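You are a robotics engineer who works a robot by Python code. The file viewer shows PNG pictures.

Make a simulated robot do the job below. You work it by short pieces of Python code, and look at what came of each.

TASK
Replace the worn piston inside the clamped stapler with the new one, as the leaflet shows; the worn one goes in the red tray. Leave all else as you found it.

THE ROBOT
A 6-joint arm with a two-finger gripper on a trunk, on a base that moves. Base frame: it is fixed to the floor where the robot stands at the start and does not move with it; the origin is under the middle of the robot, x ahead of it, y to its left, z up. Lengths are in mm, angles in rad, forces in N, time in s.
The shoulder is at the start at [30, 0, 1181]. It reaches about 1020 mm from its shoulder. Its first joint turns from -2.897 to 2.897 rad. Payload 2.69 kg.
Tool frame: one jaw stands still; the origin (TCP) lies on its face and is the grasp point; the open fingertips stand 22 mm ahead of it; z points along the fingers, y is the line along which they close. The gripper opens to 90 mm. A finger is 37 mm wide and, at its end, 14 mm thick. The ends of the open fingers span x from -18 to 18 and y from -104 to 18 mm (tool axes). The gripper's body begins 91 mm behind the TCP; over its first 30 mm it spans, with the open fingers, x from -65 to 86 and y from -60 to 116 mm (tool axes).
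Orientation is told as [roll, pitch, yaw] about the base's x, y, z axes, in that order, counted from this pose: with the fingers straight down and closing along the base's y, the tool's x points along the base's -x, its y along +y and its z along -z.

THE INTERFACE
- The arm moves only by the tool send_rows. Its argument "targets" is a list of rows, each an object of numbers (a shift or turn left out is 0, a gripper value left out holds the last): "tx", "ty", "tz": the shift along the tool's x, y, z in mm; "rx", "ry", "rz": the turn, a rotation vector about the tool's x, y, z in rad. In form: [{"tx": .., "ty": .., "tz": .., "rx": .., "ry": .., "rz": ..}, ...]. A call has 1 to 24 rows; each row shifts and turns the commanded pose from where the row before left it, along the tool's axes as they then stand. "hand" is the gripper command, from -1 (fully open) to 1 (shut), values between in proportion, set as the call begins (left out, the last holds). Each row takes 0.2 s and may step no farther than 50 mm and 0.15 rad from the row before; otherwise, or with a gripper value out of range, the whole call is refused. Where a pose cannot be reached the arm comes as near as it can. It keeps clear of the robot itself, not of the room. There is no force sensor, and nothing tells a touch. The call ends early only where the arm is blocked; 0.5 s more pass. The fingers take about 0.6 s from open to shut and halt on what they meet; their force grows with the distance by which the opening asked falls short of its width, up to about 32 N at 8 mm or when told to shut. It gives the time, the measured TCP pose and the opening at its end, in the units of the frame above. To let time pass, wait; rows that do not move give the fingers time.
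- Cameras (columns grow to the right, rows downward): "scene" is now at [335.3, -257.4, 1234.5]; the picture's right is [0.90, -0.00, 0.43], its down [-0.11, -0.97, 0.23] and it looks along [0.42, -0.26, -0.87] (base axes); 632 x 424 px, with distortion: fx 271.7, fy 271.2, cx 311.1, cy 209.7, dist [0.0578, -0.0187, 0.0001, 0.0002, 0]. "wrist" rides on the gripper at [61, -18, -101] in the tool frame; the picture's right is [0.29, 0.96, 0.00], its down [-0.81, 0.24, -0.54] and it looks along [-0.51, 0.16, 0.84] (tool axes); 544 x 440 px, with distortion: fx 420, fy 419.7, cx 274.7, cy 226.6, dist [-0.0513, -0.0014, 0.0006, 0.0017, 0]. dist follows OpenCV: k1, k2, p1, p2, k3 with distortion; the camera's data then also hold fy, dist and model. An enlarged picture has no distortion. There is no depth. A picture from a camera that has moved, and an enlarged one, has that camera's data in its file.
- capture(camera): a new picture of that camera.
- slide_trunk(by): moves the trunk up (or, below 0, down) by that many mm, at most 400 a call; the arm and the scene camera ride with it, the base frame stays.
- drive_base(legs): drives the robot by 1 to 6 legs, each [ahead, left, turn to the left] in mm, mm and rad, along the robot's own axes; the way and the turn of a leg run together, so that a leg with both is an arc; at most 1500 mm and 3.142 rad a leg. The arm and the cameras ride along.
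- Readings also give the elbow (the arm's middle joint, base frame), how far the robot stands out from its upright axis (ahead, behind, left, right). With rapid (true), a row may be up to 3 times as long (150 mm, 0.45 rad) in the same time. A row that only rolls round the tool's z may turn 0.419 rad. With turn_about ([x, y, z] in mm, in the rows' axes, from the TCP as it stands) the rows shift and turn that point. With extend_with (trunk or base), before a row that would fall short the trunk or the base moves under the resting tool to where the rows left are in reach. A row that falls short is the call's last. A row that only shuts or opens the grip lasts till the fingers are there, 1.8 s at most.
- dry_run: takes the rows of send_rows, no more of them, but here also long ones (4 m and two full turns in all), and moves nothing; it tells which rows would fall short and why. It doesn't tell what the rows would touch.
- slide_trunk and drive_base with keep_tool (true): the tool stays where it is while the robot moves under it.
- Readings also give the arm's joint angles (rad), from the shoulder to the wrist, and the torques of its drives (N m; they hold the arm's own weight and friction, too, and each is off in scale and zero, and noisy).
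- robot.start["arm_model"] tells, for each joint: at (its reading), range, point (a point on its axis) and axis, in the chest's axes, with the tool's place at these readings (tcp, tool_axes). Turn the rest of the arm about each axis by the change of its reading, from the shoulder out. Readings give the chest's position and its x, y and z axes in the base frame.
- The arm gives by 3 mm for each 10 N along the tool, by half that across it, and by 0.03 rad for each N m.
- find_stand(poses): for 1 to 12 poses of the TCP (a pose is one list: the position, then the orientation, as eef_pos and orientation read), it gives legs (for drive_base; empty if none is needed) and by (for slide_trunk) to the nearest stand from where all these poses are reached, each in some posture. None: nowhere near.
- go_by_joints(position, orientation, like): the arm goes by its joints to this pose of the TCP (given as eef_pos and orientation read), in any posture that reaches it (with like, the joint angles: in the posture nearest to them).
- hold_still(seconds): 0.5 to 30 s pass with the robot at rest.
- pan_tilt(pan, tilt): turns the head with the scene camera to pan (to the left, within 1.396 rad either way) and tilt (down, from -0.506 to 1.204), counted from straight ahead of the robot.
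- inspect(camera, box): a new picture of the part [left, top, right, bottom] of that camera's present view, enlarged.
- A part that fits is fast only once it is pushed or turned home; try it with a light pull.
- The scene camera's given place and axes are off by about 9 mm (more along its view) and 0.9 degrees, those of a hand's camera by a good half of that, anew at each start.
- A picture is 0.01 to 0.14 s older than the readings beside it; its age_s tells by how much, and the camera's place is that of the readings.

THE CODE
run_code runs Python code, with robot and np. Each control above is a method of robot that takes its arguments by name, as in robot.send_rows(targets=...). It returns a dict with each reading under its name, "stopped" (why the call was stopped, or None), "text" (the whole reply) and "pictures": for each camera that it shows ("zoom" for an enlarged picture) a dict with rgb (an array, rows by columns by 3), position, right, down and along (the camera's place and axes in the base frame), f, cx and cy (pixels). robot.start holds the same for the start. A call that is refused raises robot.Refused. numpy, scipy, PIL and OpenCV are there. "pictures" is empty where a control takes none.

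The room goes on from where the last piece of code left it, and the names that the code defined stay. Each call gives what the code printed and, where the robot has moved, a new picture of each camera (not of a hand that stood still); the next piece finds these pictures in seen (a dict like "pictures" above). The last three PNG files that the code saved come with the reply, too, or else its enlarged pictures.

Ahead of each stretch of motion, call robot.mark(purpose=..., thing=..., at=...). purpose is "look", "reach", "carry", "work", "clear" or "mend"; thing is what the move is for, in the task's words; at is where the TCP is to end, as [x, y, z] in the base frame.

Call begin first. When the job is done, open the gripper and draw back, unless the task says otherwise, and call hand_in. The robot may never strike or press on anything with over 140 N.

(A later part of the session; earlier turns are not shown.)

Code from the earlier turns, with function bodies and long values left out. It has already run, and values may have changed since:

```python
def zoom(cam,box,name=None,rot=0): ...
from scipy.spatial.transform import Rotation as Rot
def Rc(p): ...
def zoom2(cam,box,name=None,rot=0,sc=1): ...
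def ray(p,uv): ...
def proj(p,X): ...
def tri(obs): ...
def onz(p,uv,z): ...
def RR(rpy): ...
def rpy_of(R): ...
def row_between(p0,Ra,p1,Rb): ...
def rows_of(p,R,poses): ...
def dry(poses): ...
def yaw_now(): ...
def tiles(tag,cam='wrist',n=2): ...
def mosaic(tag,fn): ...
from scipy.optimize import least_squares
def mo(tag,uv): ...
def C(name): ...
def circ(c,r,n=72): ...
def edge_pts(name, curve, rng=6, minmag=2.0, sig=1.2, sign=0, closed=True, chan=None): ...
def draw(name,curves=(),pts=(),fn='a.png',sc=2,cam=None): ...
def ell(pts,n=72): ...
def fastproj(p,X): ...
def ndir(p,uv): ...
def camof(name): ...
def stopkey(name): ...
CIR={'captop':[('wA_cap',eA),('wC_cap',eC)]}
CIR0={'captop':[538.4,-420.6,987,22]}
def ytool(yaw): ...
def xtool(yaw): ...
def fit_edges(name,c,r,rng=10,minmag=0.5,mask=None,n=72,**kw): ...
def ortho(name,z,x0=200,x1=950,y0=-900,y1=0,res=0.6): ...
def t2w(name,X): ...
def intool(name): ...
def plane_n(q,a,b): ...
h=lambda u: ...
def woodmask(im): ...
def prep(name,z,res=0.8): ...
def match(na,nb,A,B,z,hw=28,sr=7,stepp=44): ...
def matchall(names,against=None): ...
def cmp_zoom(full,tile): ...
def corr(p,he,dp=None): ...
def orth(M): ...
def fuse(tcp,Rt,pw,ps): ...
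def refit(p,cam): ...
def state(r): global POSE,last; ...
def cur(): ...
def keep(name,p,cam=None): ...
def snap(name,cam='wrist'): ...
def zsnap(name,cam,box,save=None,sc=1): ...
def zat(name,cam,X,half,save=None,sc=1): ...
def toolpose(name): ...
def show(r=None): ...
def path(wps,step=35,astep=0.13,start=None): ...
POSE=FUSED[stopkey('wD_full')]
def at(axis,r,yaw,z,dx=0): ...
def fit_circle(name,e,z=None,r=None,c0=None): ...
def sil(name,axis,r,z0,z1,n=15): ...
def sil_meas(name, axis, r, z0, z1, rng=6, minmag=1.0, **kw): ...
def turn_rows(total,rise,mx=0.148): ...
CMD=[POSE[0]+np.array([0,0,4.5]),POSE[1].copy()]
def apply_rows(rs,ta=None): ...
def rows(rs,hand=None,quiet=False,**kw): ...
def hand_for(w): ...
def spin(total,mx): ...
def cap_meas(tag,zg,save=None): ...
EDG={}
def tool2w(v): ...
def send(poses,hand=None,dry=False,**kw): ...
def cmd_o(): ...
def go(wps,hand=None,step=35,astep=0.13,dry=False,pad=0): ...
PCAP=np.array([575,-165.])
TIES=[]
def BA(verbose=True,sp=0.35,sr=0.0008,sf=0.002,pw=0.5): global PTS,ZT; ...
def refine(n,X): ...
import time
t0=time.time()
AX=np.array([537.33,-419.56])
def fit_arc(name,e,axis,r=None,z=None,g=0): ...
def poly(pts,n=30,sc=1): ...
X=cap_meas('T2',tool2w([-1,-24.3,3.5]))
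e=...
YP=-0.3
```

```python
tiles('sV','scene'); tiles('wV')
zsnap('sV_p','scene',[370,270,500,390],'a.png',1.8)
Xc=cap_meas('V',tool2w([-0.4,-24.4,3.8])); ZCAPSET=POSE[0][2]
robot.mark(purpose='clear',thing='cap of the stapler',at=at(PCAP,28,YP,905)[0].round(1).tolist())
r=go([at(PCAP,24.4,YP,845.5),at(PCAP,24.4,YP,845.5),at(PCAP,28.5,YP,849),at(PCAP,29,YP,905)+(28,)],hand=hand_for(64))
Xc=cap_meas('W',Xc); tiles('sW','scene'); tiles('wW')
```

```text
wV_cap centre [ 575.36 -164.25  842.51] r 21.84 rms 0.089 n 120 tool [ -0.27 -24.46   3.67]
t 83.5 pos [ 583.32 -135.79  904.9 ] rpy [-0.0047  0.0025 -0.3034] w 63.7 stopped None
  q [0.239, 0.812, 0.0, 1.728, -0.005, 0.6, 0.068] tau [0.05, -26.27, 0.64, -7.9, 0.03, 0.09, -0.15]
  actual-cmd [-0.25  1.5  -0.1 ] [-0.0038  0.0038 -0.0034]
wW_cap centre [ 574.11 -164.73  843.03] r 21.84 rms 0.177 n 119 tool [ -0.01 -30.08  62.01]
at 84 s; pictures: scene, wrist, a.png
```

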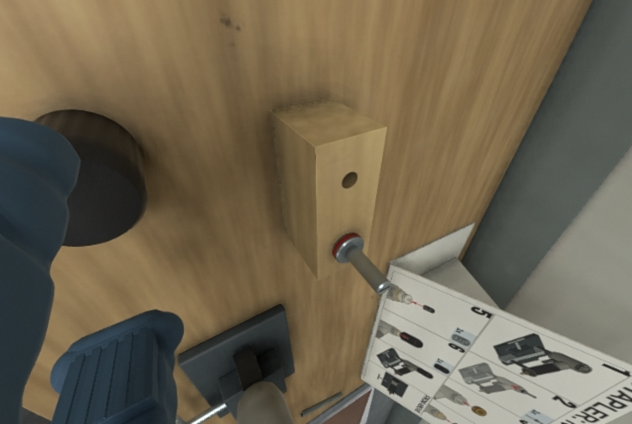

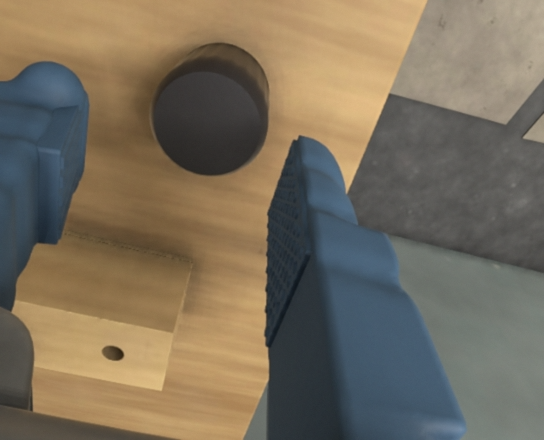

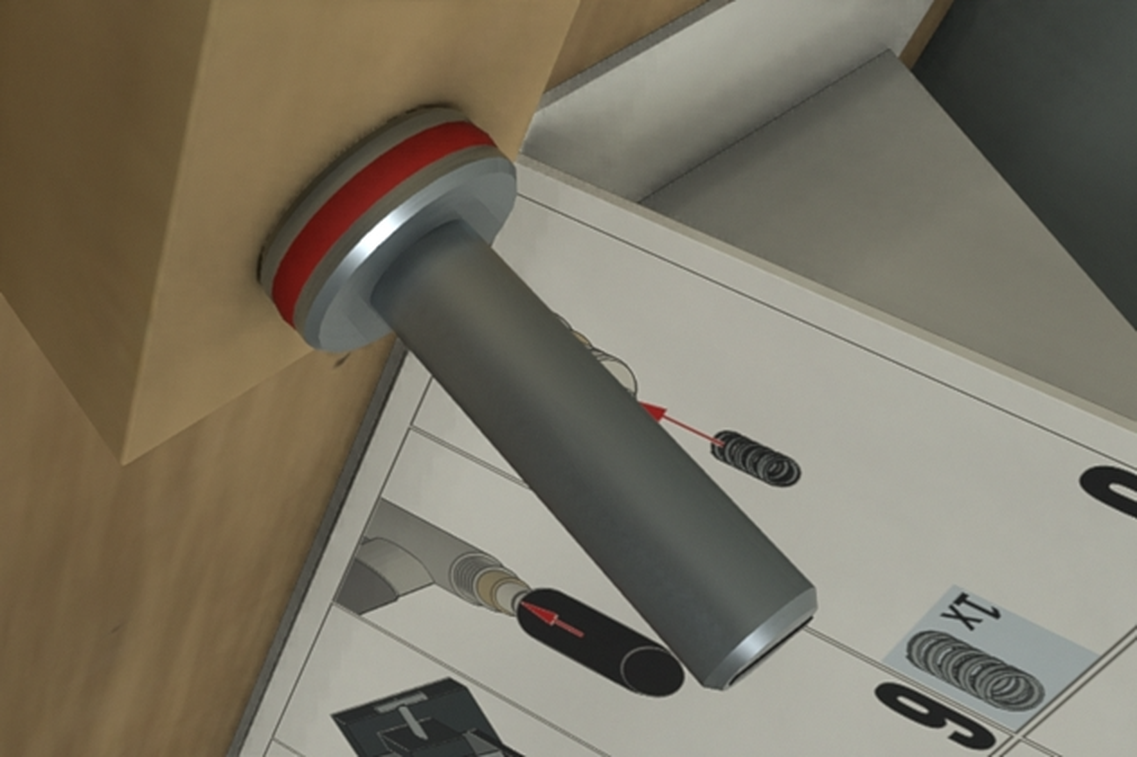

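```python
PCAP=np.array([574.6,-164.6])
robot.mark(purpose='reach',thing='spring',at=at(AX,8,YP,1005)[0].round(1).tolist())
r=go([([570,-200,965],[0,0,YP]),([548,-325,1015],[0,0,YP])],hand=hand_for(30),step=40)
tiles('sX','scene'); tiles('wX')
zat('sX_in','scene',np.r_[AX,958],62,'a.png',2); zsnap('wX_f','wrist',[100,60,400,300],'b.png',2)
```

```text
t 85.4 pos [ 546.62 -325.2  1014.92] rpy [-0.0005  0.0034 -0.3023] w 29.7 stopped None
  q [0.562, 0.705, 0.0, 1.559, 0.0, 0.876, -0.258] tau [-0.32, -26.69, 0.74, -9.44, -0.03, -0.07, -0.13]
  actual-cmd [-1.38 -0.2  -0.08] [ 0.0005  0.0034 -0.0023]
at 85 s; pictures: scene, wrist, a.png, b.png
```

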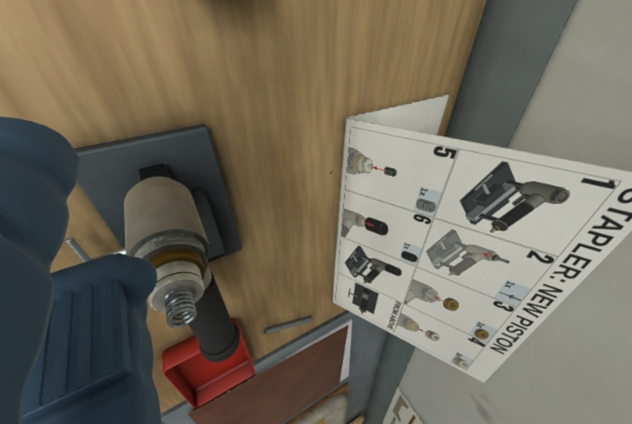

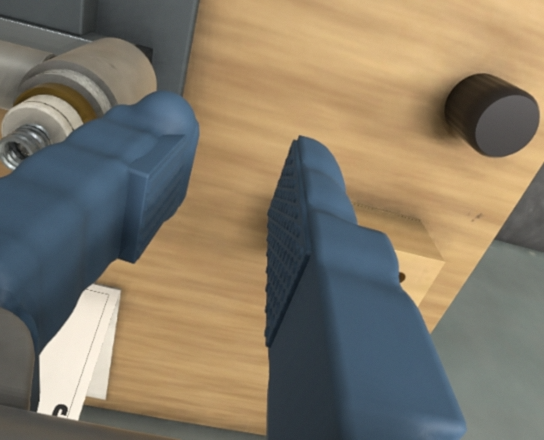

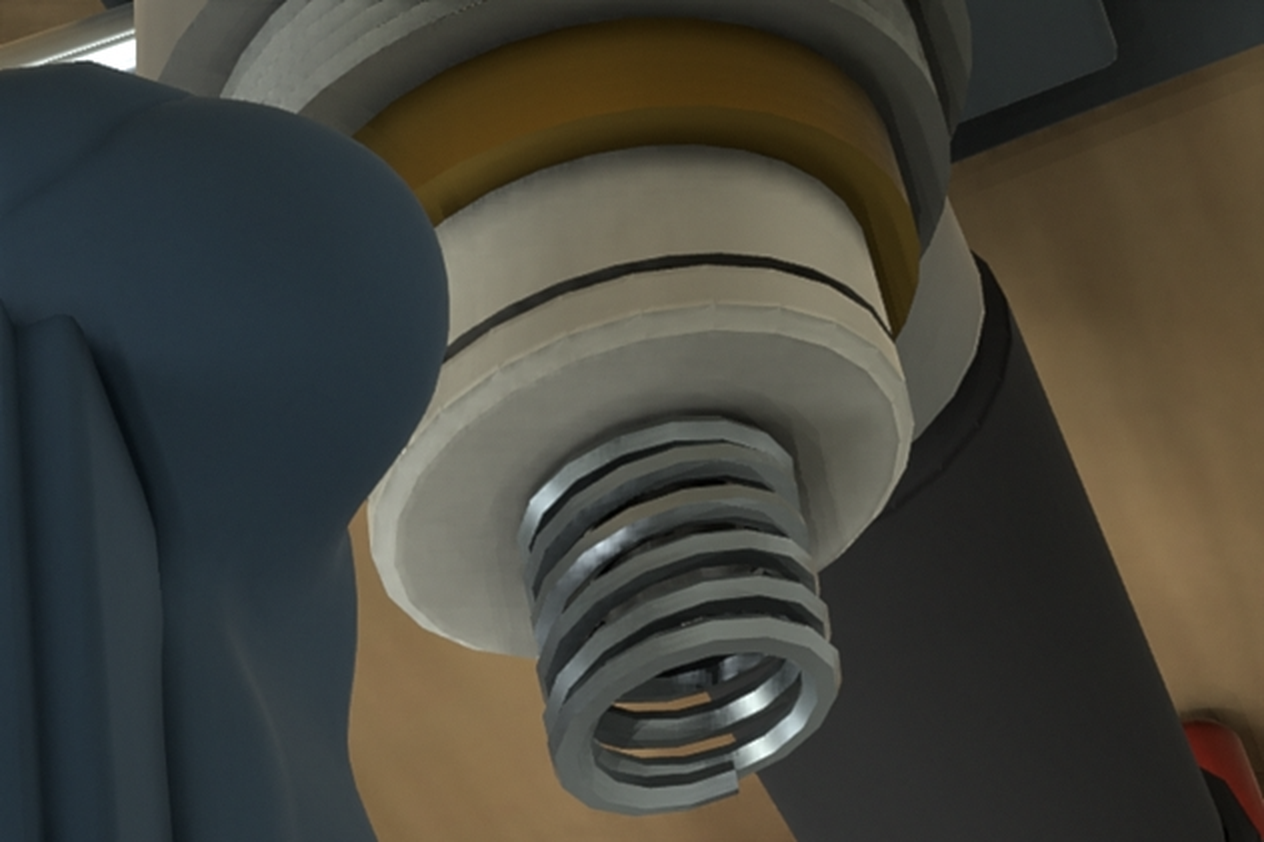

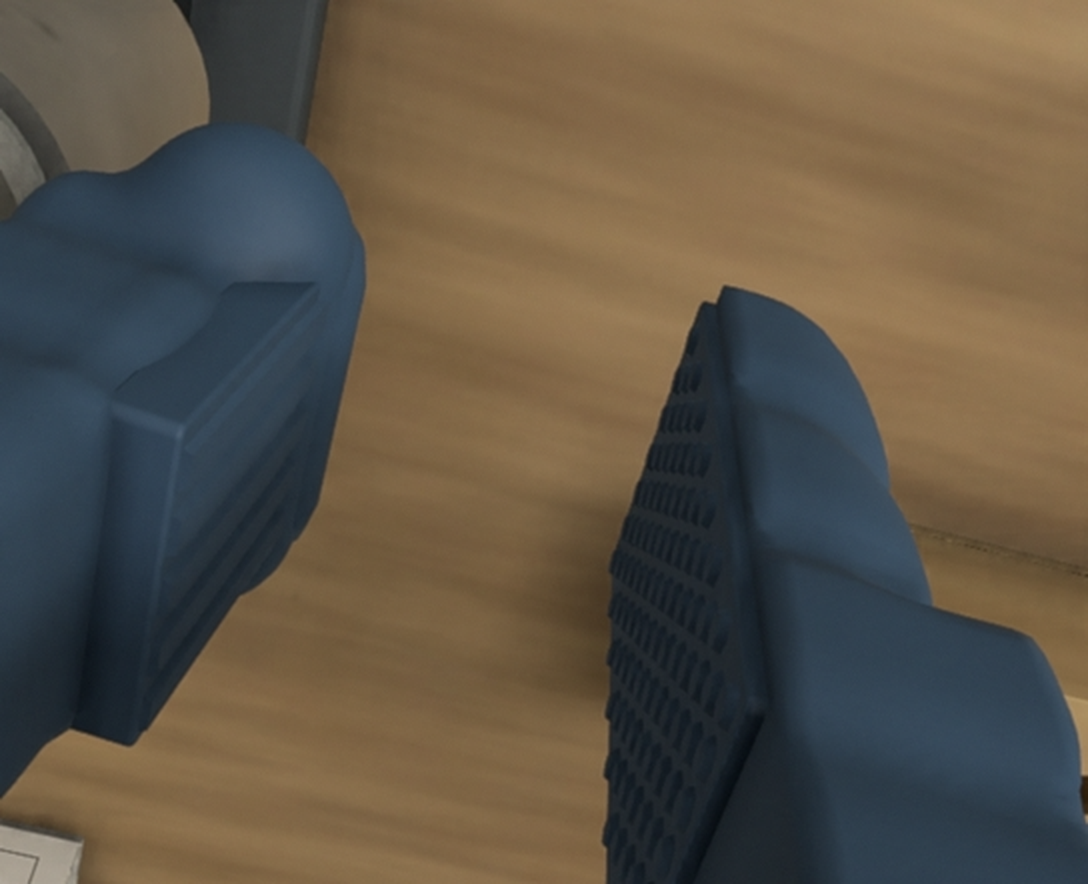

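```python
def sym(name,a,b,sc):
    q=intool(name); f=lambda u:((u[0]+.5)/sc-.5,(u[1]+.5)/sc-.5)
    o,v1=ray(q,f(a)); _,v2=ray(q,f(b))
    s1=v1/v1[2]; s2=v2/v2[2]; t=-2*o[0]/(s1[0]+s2[0]); return (o+s1*t).round(1),(o+s2*t).round(1)
print('w30 back',sym('wX_f',(181,432),(135,743),2),'tip',sym('wX_f',(316,285),(297,535),2))
print('fixed tip',sym('wD_pad',(483,78),(390,338),2),'back',sym('wD_pad',(540,487),(384,828),2))
print('w48.5 back',sym('wG_cap',(268,337),(247,603),2))
print('w63.8 back',sym('wJ_cap',(130,240),(123,448),1.5))
def onx(name,uv,x,sc):
    q=intool(name); o,v=ray(q,((uv[0]+.5)/sc-.5,(uv[1]+.5)/sc-.5)); return (o+v*(x-o[0])/v[0]).round(1)
for x in(13,14,15): print(x,onx('wX_f',(316,285),x,2),onx('wG_cap',(350,213),x,2),onx('wJ_cap',(168,141),x,1.5))
def sphere_fit(name,pts,sc):
    q=intool(name); rs=[ray(q,((u+.5)/sc-.5,(v+.5)/sc-.5)) for u,v in pts]
    def f(x):
        c=np.array([18.5-x[2],x[0],x[1]]); return [np.linalg.norm(np.cross(c-o,v))-x[2] for o,v in rs]
    s=least_squares(f,[-35,20,7]); return s.x.round(1),np.round(s.fun,2)
print(sphere_fit('wX_f',[(150,153),(185,132),(235,124),(285,138),(325,175),(350,218)],2))
print(sphere_fit('wG_cap',[(185,107),(215,82),(260,75),(310,88),(350,120),(373,160)],2))
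zsnap('wX_in','wrist',[0,30,170,190],'a.png',2)
zat('sX_in2','scene',np.r_[AX,945],75,'b.png',2)
```

```text
w30 back (array([ 13.1, -36.5, -15.3]), array([-13.1, -36.2, -15.3])) tip (array([ 12.1, -33.3,  17.3]), array([-12.1, -30.5,  17.3]))
fixed tip (array([14.7,  0.8, 32.9]), array([-14.7,   0.5,  32.9])) back (array([ 14.7,   1.3, -32.4]), array([-14.7,   0.7, -32.4]))
w48.5 back (array([ 13.2, -48.1, -13.9]), array([-13.2, -47.8, -13.9]))
w63.8 back (array([ 13.4, -56.9, -14.5]), array([-13.4, -56.9, -14.5]))
13 [ 13.  -33.1  15.1] [ 13.  -50.4  15.7] [ 13.  -64.5  14.8]
14 [ 14.  -32.8  12.6] [ 14.  -49.8  13.2] [ 14.  -63.6  12.4]
15 [ 15.  -32.6  10.2] [ 15.  -49.2  10.8] [ 15.  -62.7   9.9]
(array([-42.5,  31.6,  10.7]), array([-0.01, -0.03,  0.05,  0.09, -0.17,  0.08]))
(array([-62.9,  31.7,  10.9]), array([-0.11,  0.16,  0.  , -0.04, -0.07,  0.07]))
at 85 s; pictures: a.png, b.png
```

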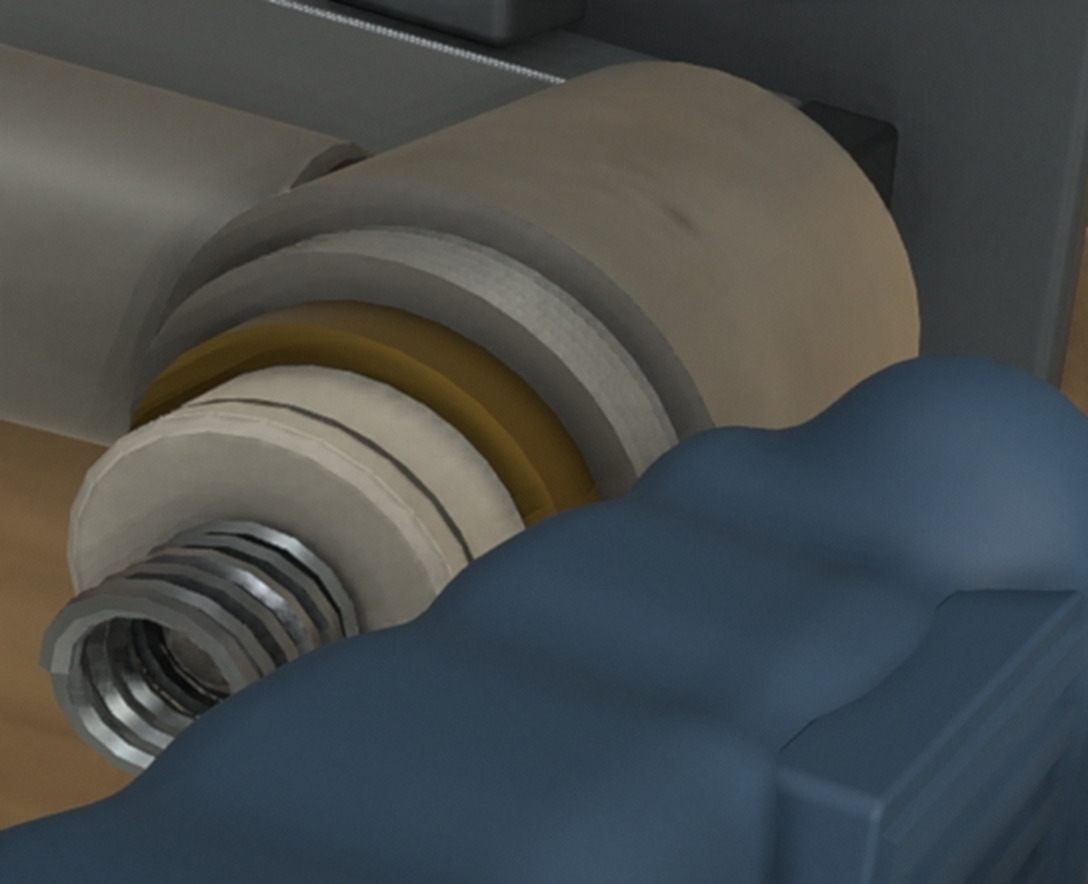

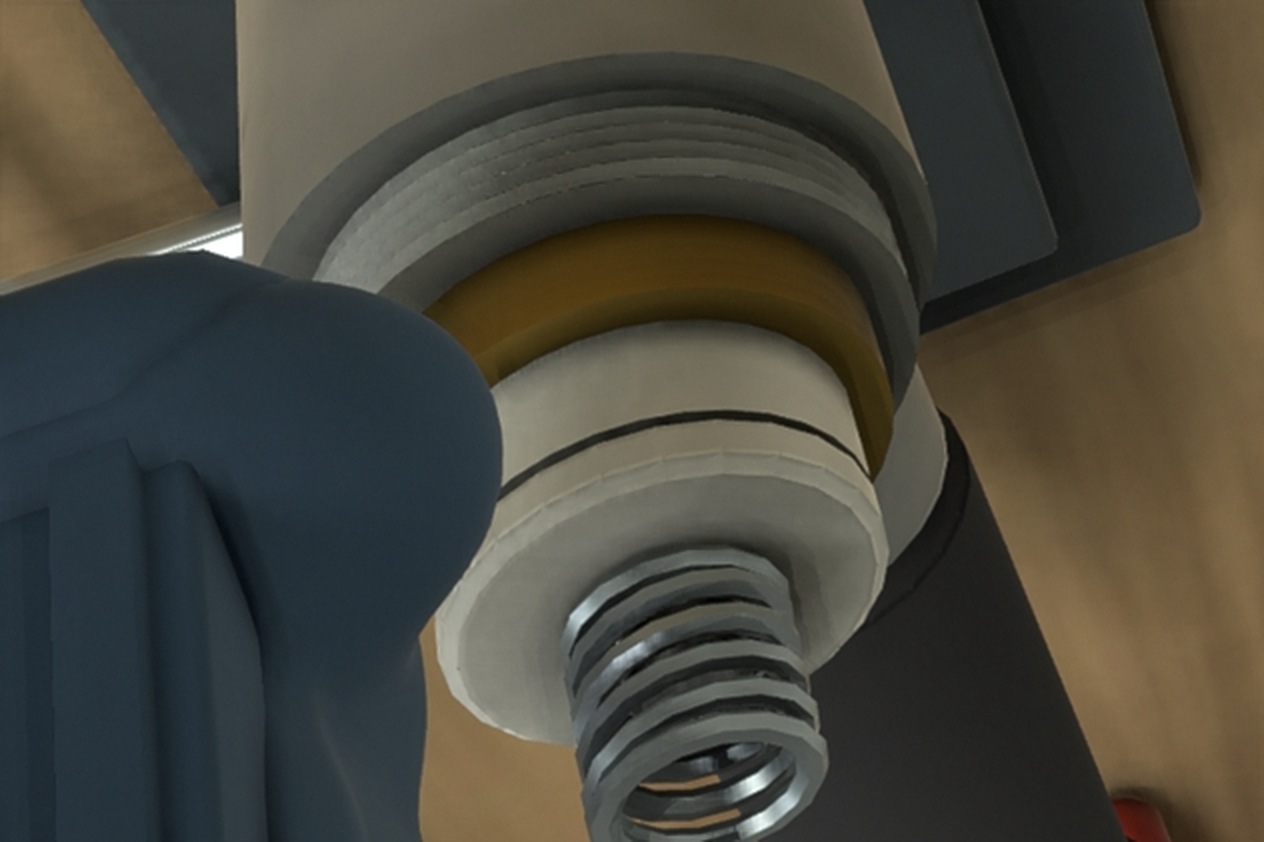

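```python
def rays_t(name,pts,sc):
    q=intool(name); return [ray(q,((u+.5)/sc-.5,(v+.5)/sc-.5)) for u,v in pts]
ra=rays_t('wX_in',[(830,405),(870,372),(945,356),(1020,372),(1075,405)],2)+rays_t('wX_f',[(150,153),(185,132),(235,124),(285,138),(325,175),(350,218)],2)
rb=rays_t('sX_in2',[(320,281),(380,295),(450,340),(490,402),(502,470),(490,545),(445,606)],2)
def f(x):
    return [np.linalg.norm(np.cross(np.array([x[0],x[1],x[2]])-o,v))-x[3] for o,v in ra]+[np.linalg.norm(np.cross(np.array([-x[0],x[1],x[2]])-o,v))-x[3] for o,v in rb]
s=least_squares(f,[10,-42,25,10]); print('bulb',s.x.round(1),s.fun.round(2))
# inner ridge of the tip seen from both
print(tri([(intool('wX_f'),(183,128)),(intool('sX_in2'),(100,125))]))
arcs={
 'shoulder':[('sX_in2',[(265,258),(330,165),(450,95),(580,60),(680,52),(800,75),(890,130),(930,200)]),('wX_in',[(250,208),(330,181),(430,182),(530,225),(620,300),(690,385)])],
 'necktop':[('sX_in2',[(400,272),(480,218),(580,184),(690,175),(790,195),(870,245),(912,310)]),('wX_in',[(165,335),(240,275),(330,250),(430,272),(520,330),(600,420),(632,480)])],
 'ringbot':[('sX_in2',[(440,300),(520,252),(610,222),(690,215),(770,232),(840,275)]),('wX_in',[(240,325),(330,301),(410,315),(490,365),(560,435),(595,490)])],
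 'ringtop':[('sX_in2',[(490,352),(570,310),(660,288),(740,289),(810,315),(865,365)]),('wX_in',[(170,378),(240,334),(310,325),(390,350),(470,405),(535,480)])],
 'valvebot':[('sX_in2',[(505,380),(580,340),(670,321),(750,327),(820,360)]),('wX_in',[(220,387),(290,365),(360,378),(440,420),(505,490)])],
 'valvetop':[('sX_in2',[(455,660),(480,580),(560,515),(660,477),(750,473),(830,500),(872,560),(855,630)]),('wX_in',[(82,560),(95,490),(150,443),(225,428),(310,455),(390,520),(430,590)])],
 'springtop':[('sX_in',[(552,745),(590,680),(680,640),(760,638),(820,660),(835,700),(790,760)]),('wX_in',[(50,660),(75,615),(130,594),(190,615),(235,665)])],
}
def fit_multi(obs,axis=None,g=(950,15),rng=3,sc=2,use_edges=True):
    E=[]
    for n,p in obs:
        cv=poly(p,30,sc); e=edge_pts(n,cv,rng=rng,closed=False,minmag=.4) if use_edges else cv; c=C(n); E.append((c,ndir(c,e)@Rc(c).T))
    def f(x):
        ax=axis if axis is not None else x[2:4]
        return np.concatenate([np.linalg.norm(c['position'][:2]+d[:,:2]*((x[0]-c['position'][2])/d[:,2])[:,None]-ax,axis=1)-x[1] for c,d in E])
    s=least_squares(f,list(g)+([] if axis is not None else list(AX)),loss='soft_l1',f_scale=.1); return s.x.round(2),np.sqrt(np.mean(s.fun**2)).round(2)
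for k,o in arcs.items(): print(k,fit_multi(o),fit_multi(o,AX))
```

```text
bulb [ 13.4 -40.5  20.8   9.3] [-0.04 -0.16 -0.57 -0.71 -0.48  0.01 -0.41 -0.69 -0.77 -0.85 -0.25  0.78  0.93  0.97  0.86  0.7   0.62  0.05]
(array([ -3.5, -38.5,  47.6]), [9.7, 9.7])
shoulder (array([ 930.89,   24.02,  538.01, -420.56]), np.float64(0.35)) (array([931.43,  23.6 ]), np.float64(0.75))
necktop (array([ 939.81,   19.97,  537.85, -420.8 ]), np.float64(0.23)) (array([940.89,  19.81]), np.float64(0.58))
ringbot (array([ 938.72,   16.06,  537.69, -421.49]), np.float64(0.4)) (array([940.88,  16.18]), np.float64(0.75))
ringtop (array([ 946.52,   15.71,  537.56, -421.64]), np.float64(0.31)) (array([948.89,  16.  ]), np.float64(0.6))
valvebot (array([ 949.14,   13.9 ,  538.02, -420.42]), np.float64(0.05)) (array([948.96,  13.19]), np.float64(0.53))
valvetop (array([ 963.61,   13.04,  538.15, -420.18]), np.float64(0.15)) (array([963.96,  12.75]), np.float64(0.67))
springtop (array([1082.58,   68.57,  563.93, -352.04]), np.float64(0.28)) (array([978.94,   6.31]), np.float64(0.78))
at 85 s; pictures: none, as the robot has not moved
```

```python
r=go([at(AX+[3,25],10,YP,1024),at(AX,10,YP,1019)+(15,)],step=35)
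snap('wY_full'); snap('sY_full','scene'); zat('wY_in','wrist',np.r_[AX,962],75,'a.png',2)
```

```text
t 86.7 pos [ 538.11 -408.72 1019.1 ] rpy [-0.0021  0.0041 -0.3035] w 29.7 stopped None
  q [0.677, 0.792, 0.0, 1.377, -0.002, 0.972, -0.372] tau [-0.79, -28.49, 0.66, -10.01, -0.05, -0.06, -0.09]
  actual-cmd [-2.18  1.29  0.1 ] [-0.0008  0.0045 -0.0035]
at 87 s; pictures: scene, wrist, a.png
```

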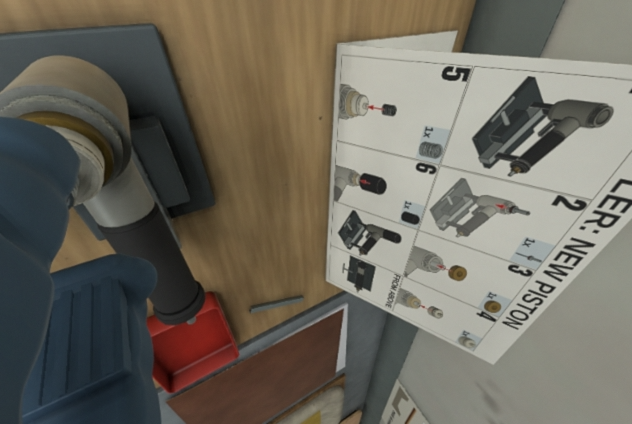

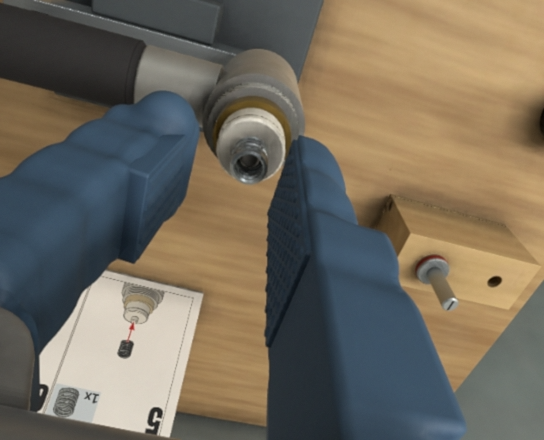

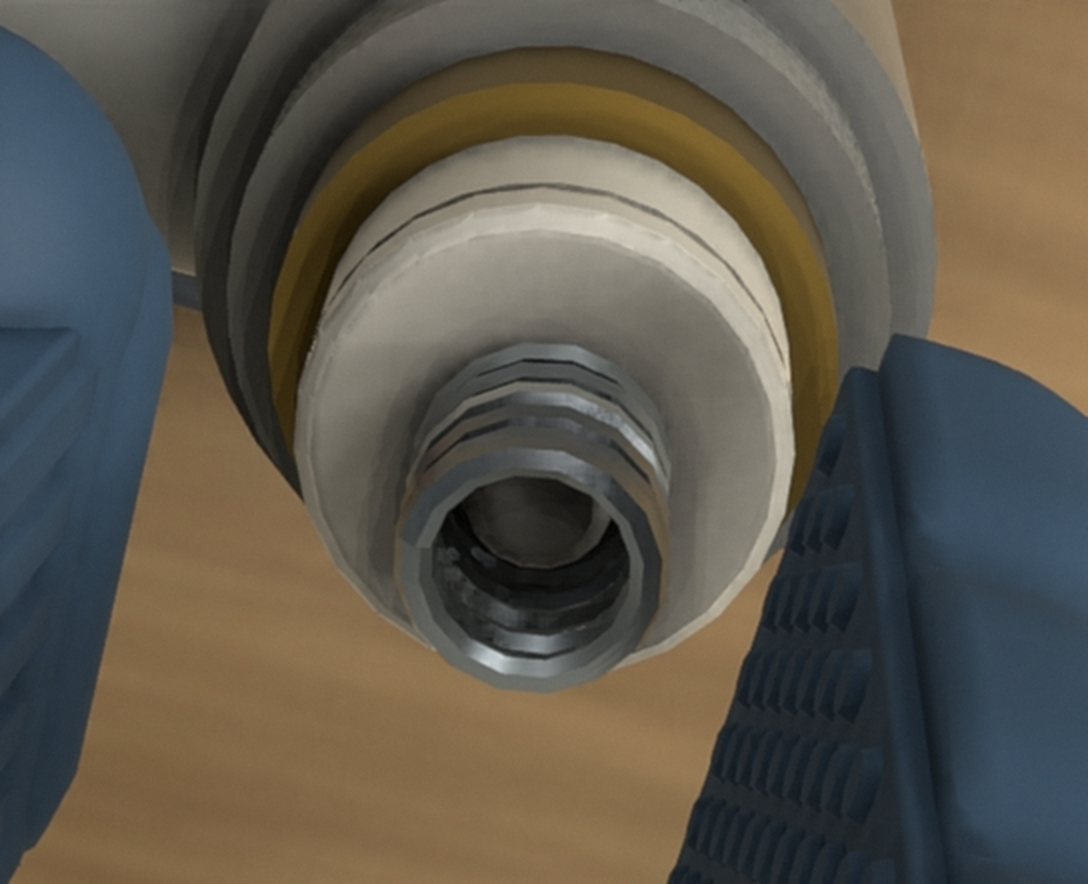

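```python
arcsY={
 'shoulder':[(197,250),(205,150),(245,45),(880,40),(920,130),(936,240)],
 'necktop':[(240,310),(250,210),(300,110),(370,35)],
 'ringbot':[(320,180),(400,98),(480,58),(560,47),(650,66),(740,125),(800,200)],
 'ringtop':[(271,350),(290,255),(350,170),(450,100),(550,82),(660,108),(760,180),(820,270),(837,350)],
 'valvebot':[(350,240),(420,172),(490,142),(560,135),(640,155),(720,215),(770,290)],
 'valvetop':[(315,480),(320,380),(370,295),(450,243),(540,227),(630,250),(715,315),(765,400),(775,480),(750,565)],
 'springtop':[(398,560),(415,630),(470,678),(540,692),(600,675),(650,622),(666,560)],
}
for k in ['ringbot','ringtop','valvebot','valvetop','springtop']:
    o=[a for a in arcs[k] if a[0]=='wX_in']+[('wY_in',arcsY[k])]
    if k=='springtop': o[0]=('wX_in',[(140,772),(90,752),(55,705),(42,660),(60,615)])
    print(k,fit_multi(o,g=({'springtop':979}.get(k,950),{'springtop':7}.get(k,15))))
o=[('wX_in',arcs['necktop'][1][1]),('wY_in',arcsY['necktop']),('wY_in',[(740,35),(810,110),(865,200),(886,290)])]; print('necktop',fit_multi(o,g=(940,20)))
o=[('wX_in',arcs['shoulder'][1][1]),('wY_in',[(300,490),(235,400),(197,280),(205,150),(245,45)]),('wY_in',[(880,40),(920,130),(936,240),(928,335)])]; print('shoulder',fit_multi(o,g=(932,24)))
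```

```text
ringbot (array([ 945.77,   17.02,  536.57, -419.56]), np.float64(0.45))
ringtop (array([ 952.13,   17.09,  537.21, -419.55]), np.float64(0.54))
valvebot (array([ 951.54,   14.51,  537.62, -419.86]), np.float64(0.3))
valvetop (array([ 964.52,   12.82,  537.49, -419.77]), np.float64(0.36))
springtop (array([ 980.27,    6.61,  537.18, -419.66]), np.float64(0.21))
necktop (array([ 943.81,   19.99,  536.7 , -419.27]), np.float64(0.37))
shoulder (array([ 934.99,   23.63,  536.35, -419.56]), np.float64(0.4))
at 87 s; pictures: none, as the robot has not moved
```

```python
def E_(n,p,sc=2,rng=3,N=30): return (n,edge_pts(n,poly(p,N,sc),rng=rng,closed=False,minmag=.4))
def addc(k,obs,g): CIR[k]=obs; CIR0[k]=np.array(g,float)
for k,g in [('ringbot',(942,16.5)),('ringtop',(950,16.5)),('valvebot',(950,14)),('valvetop',(964.5,13))]:
    addc(k,[E_(n,p) for n,p in arcs[k]]+[E_('wY_in',arcsY[k])],[*AX,*g])
addc('necktop',[E_(n,p) for n,p in arcs['necktop']]+[E_('wY_in',arcsY['necktop'])],[*AX,942,20])
addc('shoulder',[E_(n,p) for n,p in arcs['shoulder']]+[E_('wY_in',[(300,490),(235,400),(197,280),(205,150),(245,45)])],[*AX,933,24])
TIES+=[('necktop','captop',[.1,.1,1e3,1e3]),('shoulder','captop',[.1,.1,1e3,1e3]),('ringbot','ringtop',[.03,.03,1e3,.03]),('valvebot','valvetop',[.03,.03,1e3,1e3])]
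addc('captable',[('wW_cap',EDG['wW_cap'][::2])],[*PCAP,842.5,21.89]); TIES.append(('captable','captop',[1e3,1e3,1e3,.02]))
for n in ['wY_in','wX_in','sX_in2']:
    draw(n,pts=np.vstack([e for k in CIR for m,e in CIR[k] if m==n]),fn={'wY_in':'a.png','wX_in':'b.png','sX_in2':'c.png'}[n])
_prep0=prep
def prep(name,z,res=0.8):
    g,m,xs,ys=_prep0(name,z,res); X,Y=np.meshgrid(xs,ys); cp=C(name)['position']
    for k in np.linspace(0,1.2,8):
        cc=np.array([690,-258])+(np.array([690,-258])-cp[:2])*k*min(1,115/(cp[2]-790-66)/1.2/1.7); m&=np.hypot(X-cc[0],Y-cc[1])>85*(1+k*.4)
    if name[1] in 'UVWXYZ': m&=np.hypot(X-PCAP[0],Y-PCAP[1])>50
    return g*m,m,xs,ys
matchall(['sV_full','sW_full','wW_full','sX_full','wX_full','sY_full','wY_full'],['wA','wB_full','S0','sH_full','sW_full','wX_full','wC_full'])
BA()
```

```text
sV_full wA 8; sV_full wB_full 12; sV_full S0 13; sV_full sH_full 2; sV_full sW_full 28; sV_full wX_full 6; sV_full wC_full 4; sW_full wA 11; sW_full wB_full 22; sW_full S0 23; sW_full sH_full 3; sW_full wX_full 10; sW_full wC_full 8; sX_full wA 6; sX_full wB_full 17; sX_full S0 26; sX_full sW_full 34; sX_full wX_full 10; sX_full wC_full 12; wX_full wA 9; wX_full wB_full 15; wX_full S0 21; wX_full sH_full 7; sY_full wA 3; sY_full wB_full 13; sY_full S0 10; sY_full sW_full 30; sY_full wC_full 12; wY_full wA 4; wY_full wB_full 8; wY_full S0 14; wY_full sH_full 7; wY_full sW_full 6; wY_full wX_full 9; wrist [-2.5345  0.3808 -2.724   0.0061  0.0055 -0.0011 -0.002 ] +- [0.1479 0.1586 0.1271 0.0004 0.0006 0.0008 0.0007]
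scene [-7.0845 -4.8458  7.7731  0.0045 -0.009   0.0089 -0.0007] +- [0.1696 0.2025 0.2556 0.0006 0.0007 0.0007 0.0007]
sceneA [-8.6218 -0.3334 10.6889  0.004  -0.0055  0.0109 -0.0007] +- [0.3347 0.4473 0.4845 0.001  0.0007 0.0009 0.0007]
ZT 788.1526312047108 0.3550528978843984 cost 573.3817133158178 wrist in tool [  61.2096  -20.757  -103.5017]
captop [ 537.39 -419.67  987.8    21.85] [0.1  0.1  0.29 0.03]
capL [ 537.36 -419.66  989.39   21.85] [0.17 0.16 0.46 0.04]
capM [ 537.42 -419.61  990.03   21.85] [0.17 0.17 0.45 0.04]
capN [ 537.42 -419.69  990.78   21.85] [0.17 0.17 0.45 0.04]
capP [ 537.4  -419.66  992.46   21.85] [0.17 0.17 0.46 0.04]
capQ [ 537.39 -419.77  992.83   21.85] [0.17 0.17 0.45 0.04]
ringbot [ 537.53 -419.58  942.17   16.73] [0.12 0.13 0.37 0.05]
ringtop [ 537.51 -419.57  950.42   16.75] [0.12 0.13 0.37 0.05]
valvebot [ 537.63 -419.6   950.46   13.93] [0.12 0.12 0.37 0.05]
valvetop [ 537.65 -419.6   964.52   12.96] [0.12 0.12 0.35 0.03]
necktop [ 537.29 -419.77  940.92   19.7 ] [0.11 0.12 0.4  0.07]
shoulder [ 537.62 -419.63  932.4    24.01] [0.11 0.12 0.38 0.05]
captable [ 574.44 -164.54  843.88   21.85] [0.3  0.27 0.58 0.04]
knot1 [ 379.4 -532.2  788.5]
knot2 [ 720.9 -554.1  788.5]
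T1 [ 444.9 -434.7  816.8]
T2 [ 425.5 -501.5  816.7]
btnr [ 649.1 -305.6  853.7]
btfr [ 695.7 -319.2  854.6]
bbnr [ 650.4 -306.   787.6]
ptop [ 679.6 -283.9  900.8]
leafin [ 760.3 -493.9  800.1]
knot1b [ 398.8 -553.3  788.2]
hole [ 696.4 -226.3  854.6]
btnl [ 681.3 -191.1  854.4]
btfl [ 727.9 -205.1  855. ]
[ 289.  -345.2 1165.4] [0.5895 0.3621 0.9248 0.0006 0.0007 0.0016]
[ 401.6 -383.6 1117.5] [-0.2286 -0.1019 -0.4655  0.0003  0.0014  0.0009]
[ 516.2 -433.   991.1] [ 0.4304 -0.749  -0.2612 -0.0005 -0.0004 -0.0019]
[ 517.1 -434.4  992.7] [-0.1679  0.0971 -0.      0.      0.      0.    ]
[ 517.1 -433.2  994.5] [ 0.018   0.5278 -0.      0.     -0.      0.0001]
[ 523.1 -448.2 1032.4] [-0.2583  0.325  -0.6361 -0.0007 -0.0011  0.0008]
[ 526.9 -442.4  991.4] [ 0.1792 -0.0544 -0.      0.0001 -0.     -0.    ]
[ 527. -446.  992.] [-0.1266 -0.2987 -0.4345 -0.0001 -0.      0.    ]
[ 537.7 -408.4 1018.6] [ 0.4249  0.0953  0.4141 -0.0004 -0.0001 -0.0004]
[ 546.7 -325.  1014.1] [-0.1376  0.4115  0.4836  0.0002 -0.0008 -0.0007]
[ 551.6 -399.9  992.6] [-0.1953 -0.3548 -0.     -0.     -0.      0.    ]
[ 553.  -400.9  994.6] [-0.0809 -0.0924 -0.0001 -0.0001  0.     -0.    ]
[ 553.4 -400.3 1072.3] [-0.2051 -0.1972 -0.1042 -0.0004 -0.      0.0003]
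[ 553.5 -400.7  990.7] [-0.2581 -0.0369  0.1932 -0.0001 -0.0003 -0.0008]
[ 571.5 -430.3 1073.7] [ 0.326  -0.0895 -0.6249  0.0002  0.0004  0.0001]
[ 582.4 -140.3  846. ] [-0.5321  0.1296 -0.0338  0.0004 -0.0006 -0.0001]
[ 583.2 -135.8  904.2] [ 0.2234  0.0257  0.5463 -0.0002 -0.0015  0.0003]
{'prior': 0.77, 'knot1': 0.71, 'knot2': 0.38, 'T1': 0.84, 'T2': 0.44, 'btnr': 0.18, 'btfr': 0.58, 'bbnr': 0.61, 'ptop': 0.83, 'leafin': 0.19, 'knot1b': 0.17, 'hole': 0.27, 'btnl': 0.28, 'btfl': 0.21, 'captopwA_cap': 0.42, 'captopwC_cap': 0.42, 'captopsC_cap': 0.79, 'captopwD_cap': 0.48, 'captopwE_cap': 0.49, 'capLwL_cap': 0.45, 'capMwM_cap': 0.3, 'capNwN_cap': 0.34, 'capPwP_cap': 0.35, 'capQwQ_cap': 0.35, 'ringbotsX_in2': 0.92, 'ringbotwX_in': 1.78, 'ringbotwY_in': 0.85, 'ringtopsX_in2': 1.47, 'ringtopwX_in': 1.59, 'ringtopwY_in': 1.15, 'valvebotsX_in2': 0.24, 'valvebotwX_in': 0.43, 'valvebotwY_in': 0.33, 'valvetopsX_in2': 0.84, 'valvetopwX_in': 0.59, 'valvetopwY_in': 0.91, 'necktopsX_in2': 1.2, 'necktopwX_in': 0.86, 'necktopwY_in': 1.36, 'shouldersX_in2': 0.41, 'shoulderwX_in': 1.53, 'shoulderwY_in': 0.61, 'captablewW_cap': 0.39, 'wA-wB_full': 0.33, 'wA-wC_full': 0.44, 'wA-S0': 0.32, 'wA-sB_full': 0.55, 'wA-sC_full': 1.11, 'wA-sD_full': 0.32, 'wB_full-wC_full': 0.6, 'wB_full-wD_full': 0.53, 'wB_full-S0': 0.33, 'wB_full-sB_full': 0.61, 'wB_full-sC_full': 0.82, 'wB_full-sD_full': 0.53, 'wC_full-wD_full': 0.38, 'wC_full-S0': 0.48, 'wC_full-sB_full': 0.57, 'wC_full-sC_full': 0.9, 'wD_full-S0': 0.6, 'wD_full-sB_full': 0.62, 'wD_full-sC_full': 0.63, 'wD_full-sD_full': 1.25, 'S0-sB_full': 0.42, 'S0-sC_full': 0.57, 'S0-sD_full': 0.42, 'sB_full-sC_full': 0.34, 'wG_full-wA': 0.39, 'wG_full-wB_full': 0.2, 'wG_full-wC_full': 0.3, 'wG_full-S0': 0.33, 'wG_full-wT_full': 0.11, 'sG_full-wA': 0.32, 'sG_full-wB_full':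 0.28, 'sG_full-wC_full': 0.36, 'sG_full-S0': 0.21, 'wH_full-wA': 0.5, 'wH_full-wB_full': 0.56, 'wH_full-S0': 0.73, 'wH_full-sD_full': 1.26, 'sH_full-wA': 0.38, 'sH_full-wB_full': 0.52, 'sH_full-S0': 0.4, 'sH_full-sD_full': 0.3, 'wT_full-wA': 0.61, 'wT_full-wB_full': 0.58, 'wT_full-S0': 0.18, 'sT_full-wA': 0.29, 'sT_full-wB_full': 0.36, 'sT_full-wC_full': 0.52, 'sT_full-S0': 0.32, 'sV_full-wA': 0.38, 'sV_full-wB_full': 0.34, 'sV_full-S0': 0.36, 'sV_full-sH_full': 0.32, 'sV_full-sW_full': 0.32, 'sV_full-wX_full': 0.48, 'sV_full-wC_full': 0.3, 'sW_full-wA': 0.33, 'sW_full-wB_full': 0.35, 'sW_full-S0': 0.39, 'sW_full-sH_full': 0.33, 'sW_full-wX_full': 0.4, 'sW_full-wC_full': 0.42, 'sX_full-wA': 0.51, 'sX_full-wB_full': 0.4, 'sX_full-S0': 0.34, 'sX_full-sW_full': 0.33, 'sX_full-wX_full': 0.49, 'sX_full-wC_full': 0.48, 'wX_full-wA': 0.4, 'wX_full-wB_full': 0.43, 'wX_full-S0': 0.31, 'wX_full-sH_full': 0.46, 'sY_full-wA': 0.35, 'sY_full-wB_full': 0.29, 'sY_full-S0': 0.39, 'sY_full-sW_full': 0.39, 'sY_full-wC_full': 0.48, 'wY_full-wA': 0.38, 'wY_full-wB_full': 0.35, 'wY_full-S0': 0.29, 'wY_full-sH_full': 0.56, 'wY_full-sW_full': 0.31, 'wY_full-wX_full': 0.38}
at 87 s; pictures: a.png, b.png, c.png
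```

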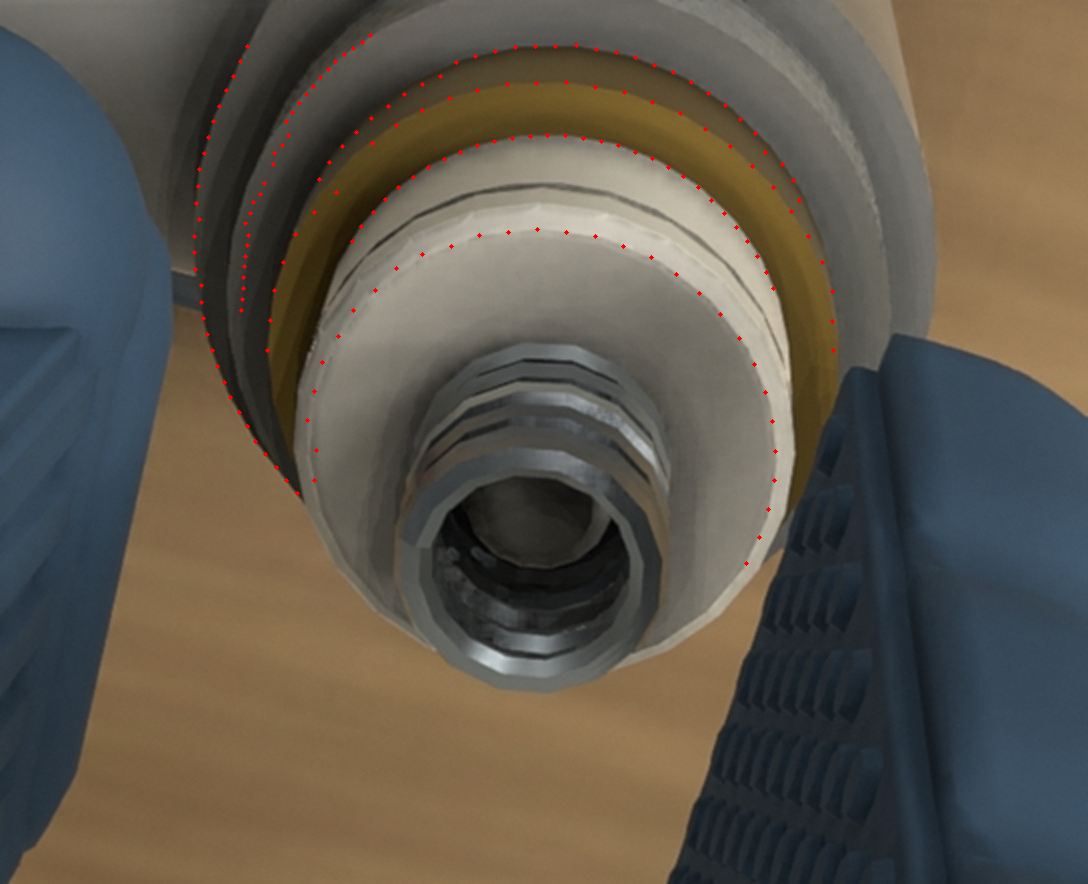

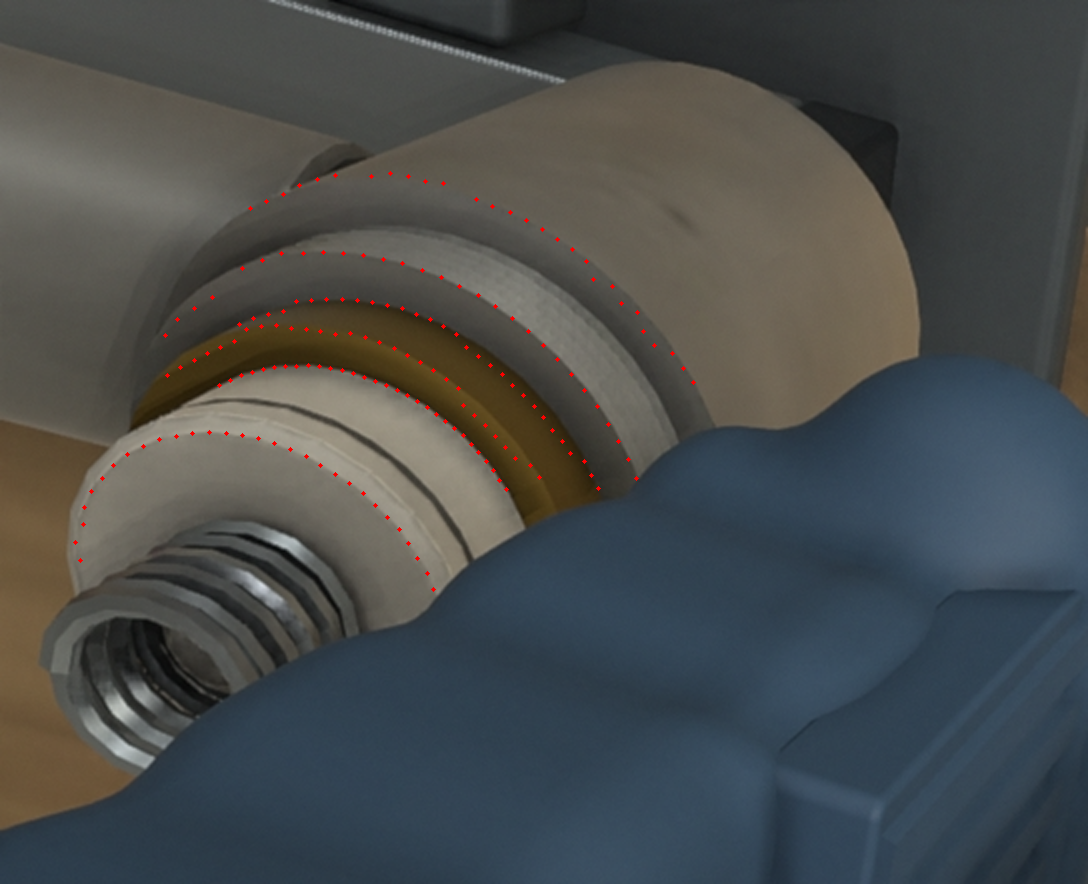

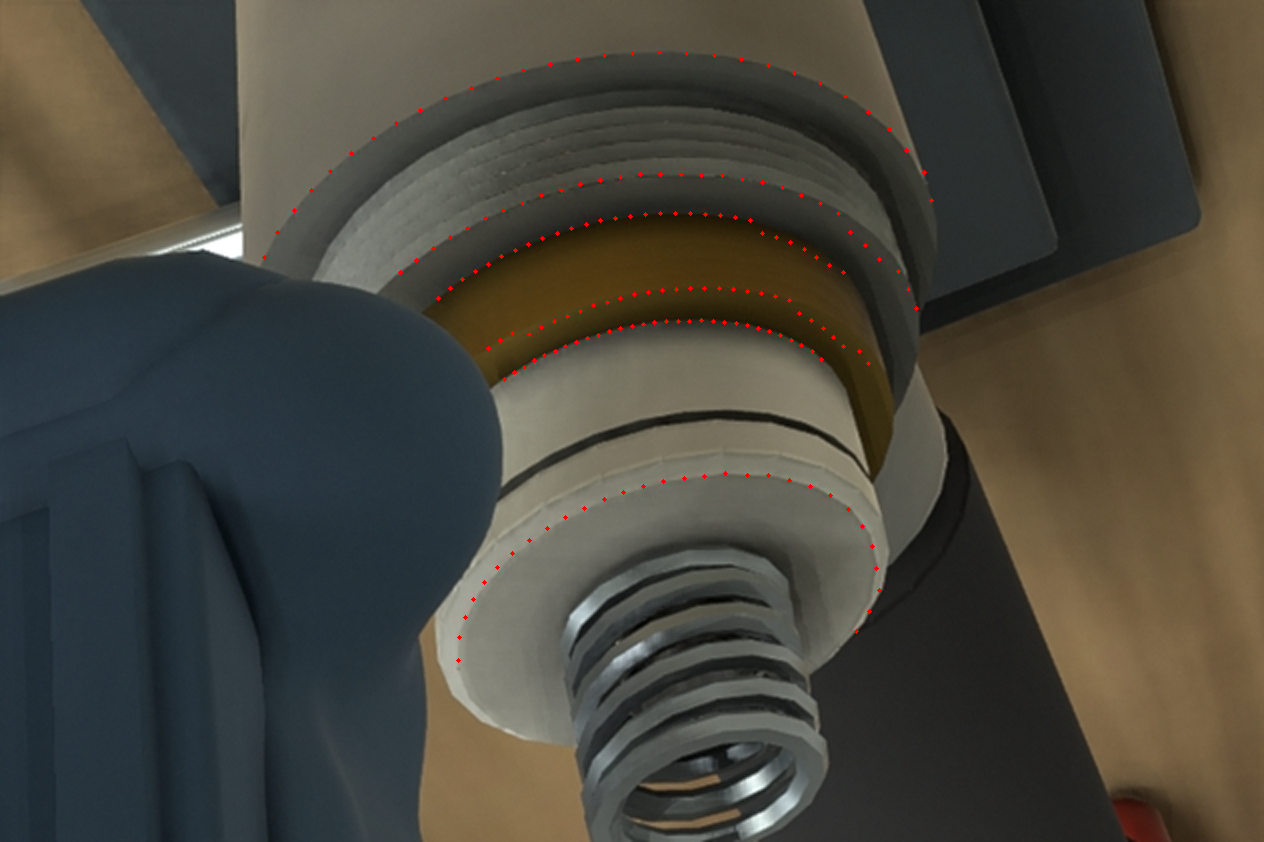

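```python
AX=np.array([537.42,-419.66]); ZT=788.0
import io,contextlib
def quiet(f,*a,**k):
    with contextlib.redirect_stdout(io.StringIO()): return f(*a,**k)
def err(): return POSE[0]-CMD[0]
def shift(w,e): return (np.array(w[0])-e,)+tuple(w[1:])
def w2t(X): return (POSE[1].T@(np.array(X,float)-POSE[0])).round(2)
eS=E_('wY_in',arcsY['springtop'])[1]
Xs,rs_=fit_circle('wY_in',eS,z=980,c0=[*AX,6.7])
print(w2t(np.r_[AX,964.5]))
CMD[1]=Rot.from_rotvec([-0.001,0.0025,-0.0025]).as_matrix()@CMD[1]
e=err()*np.array([0.7,0.7,0])
r=go([shift(at(AX,8.5,YP,1008),e),shift(at(AX,8.5,YP,1000.5),e)],step=8,hand=hand_for(24))
print(w2t(np.r_[AX,964.5]))
snap('wZ_full'); snap('sZ_full','scene'); zat('wZ_in','wrist',np.r_[AX,968],85,'a.png',2)
```

```text
wY_in centre [ 537.17 -419.63  980.  ] r 6.83 rms 0.104 n 30 tool [ -2.53 -10.61  39.11]
[ -2.84 -10.53  54.61]
t 87.7 pos [ 540.17 -412.17 1000.87] rpy [ 0.0006 -0.0015 -0.2938] w 24.8 stopped None
  q [0.681, 0.82, 0.0, 1.375, 0.002, 0.939, -0.387] tau [-0.43, -29.18, 0.55, -10.09, 0.01, -0.07, -0.09]
  actual-cmd [-1.29  0.27  0.37] [ 0.0002 -0.0016  0.0062]
[ 0.52 -7.99 36.36]
at 88 s; pictures: scene, wrist, a.png
```

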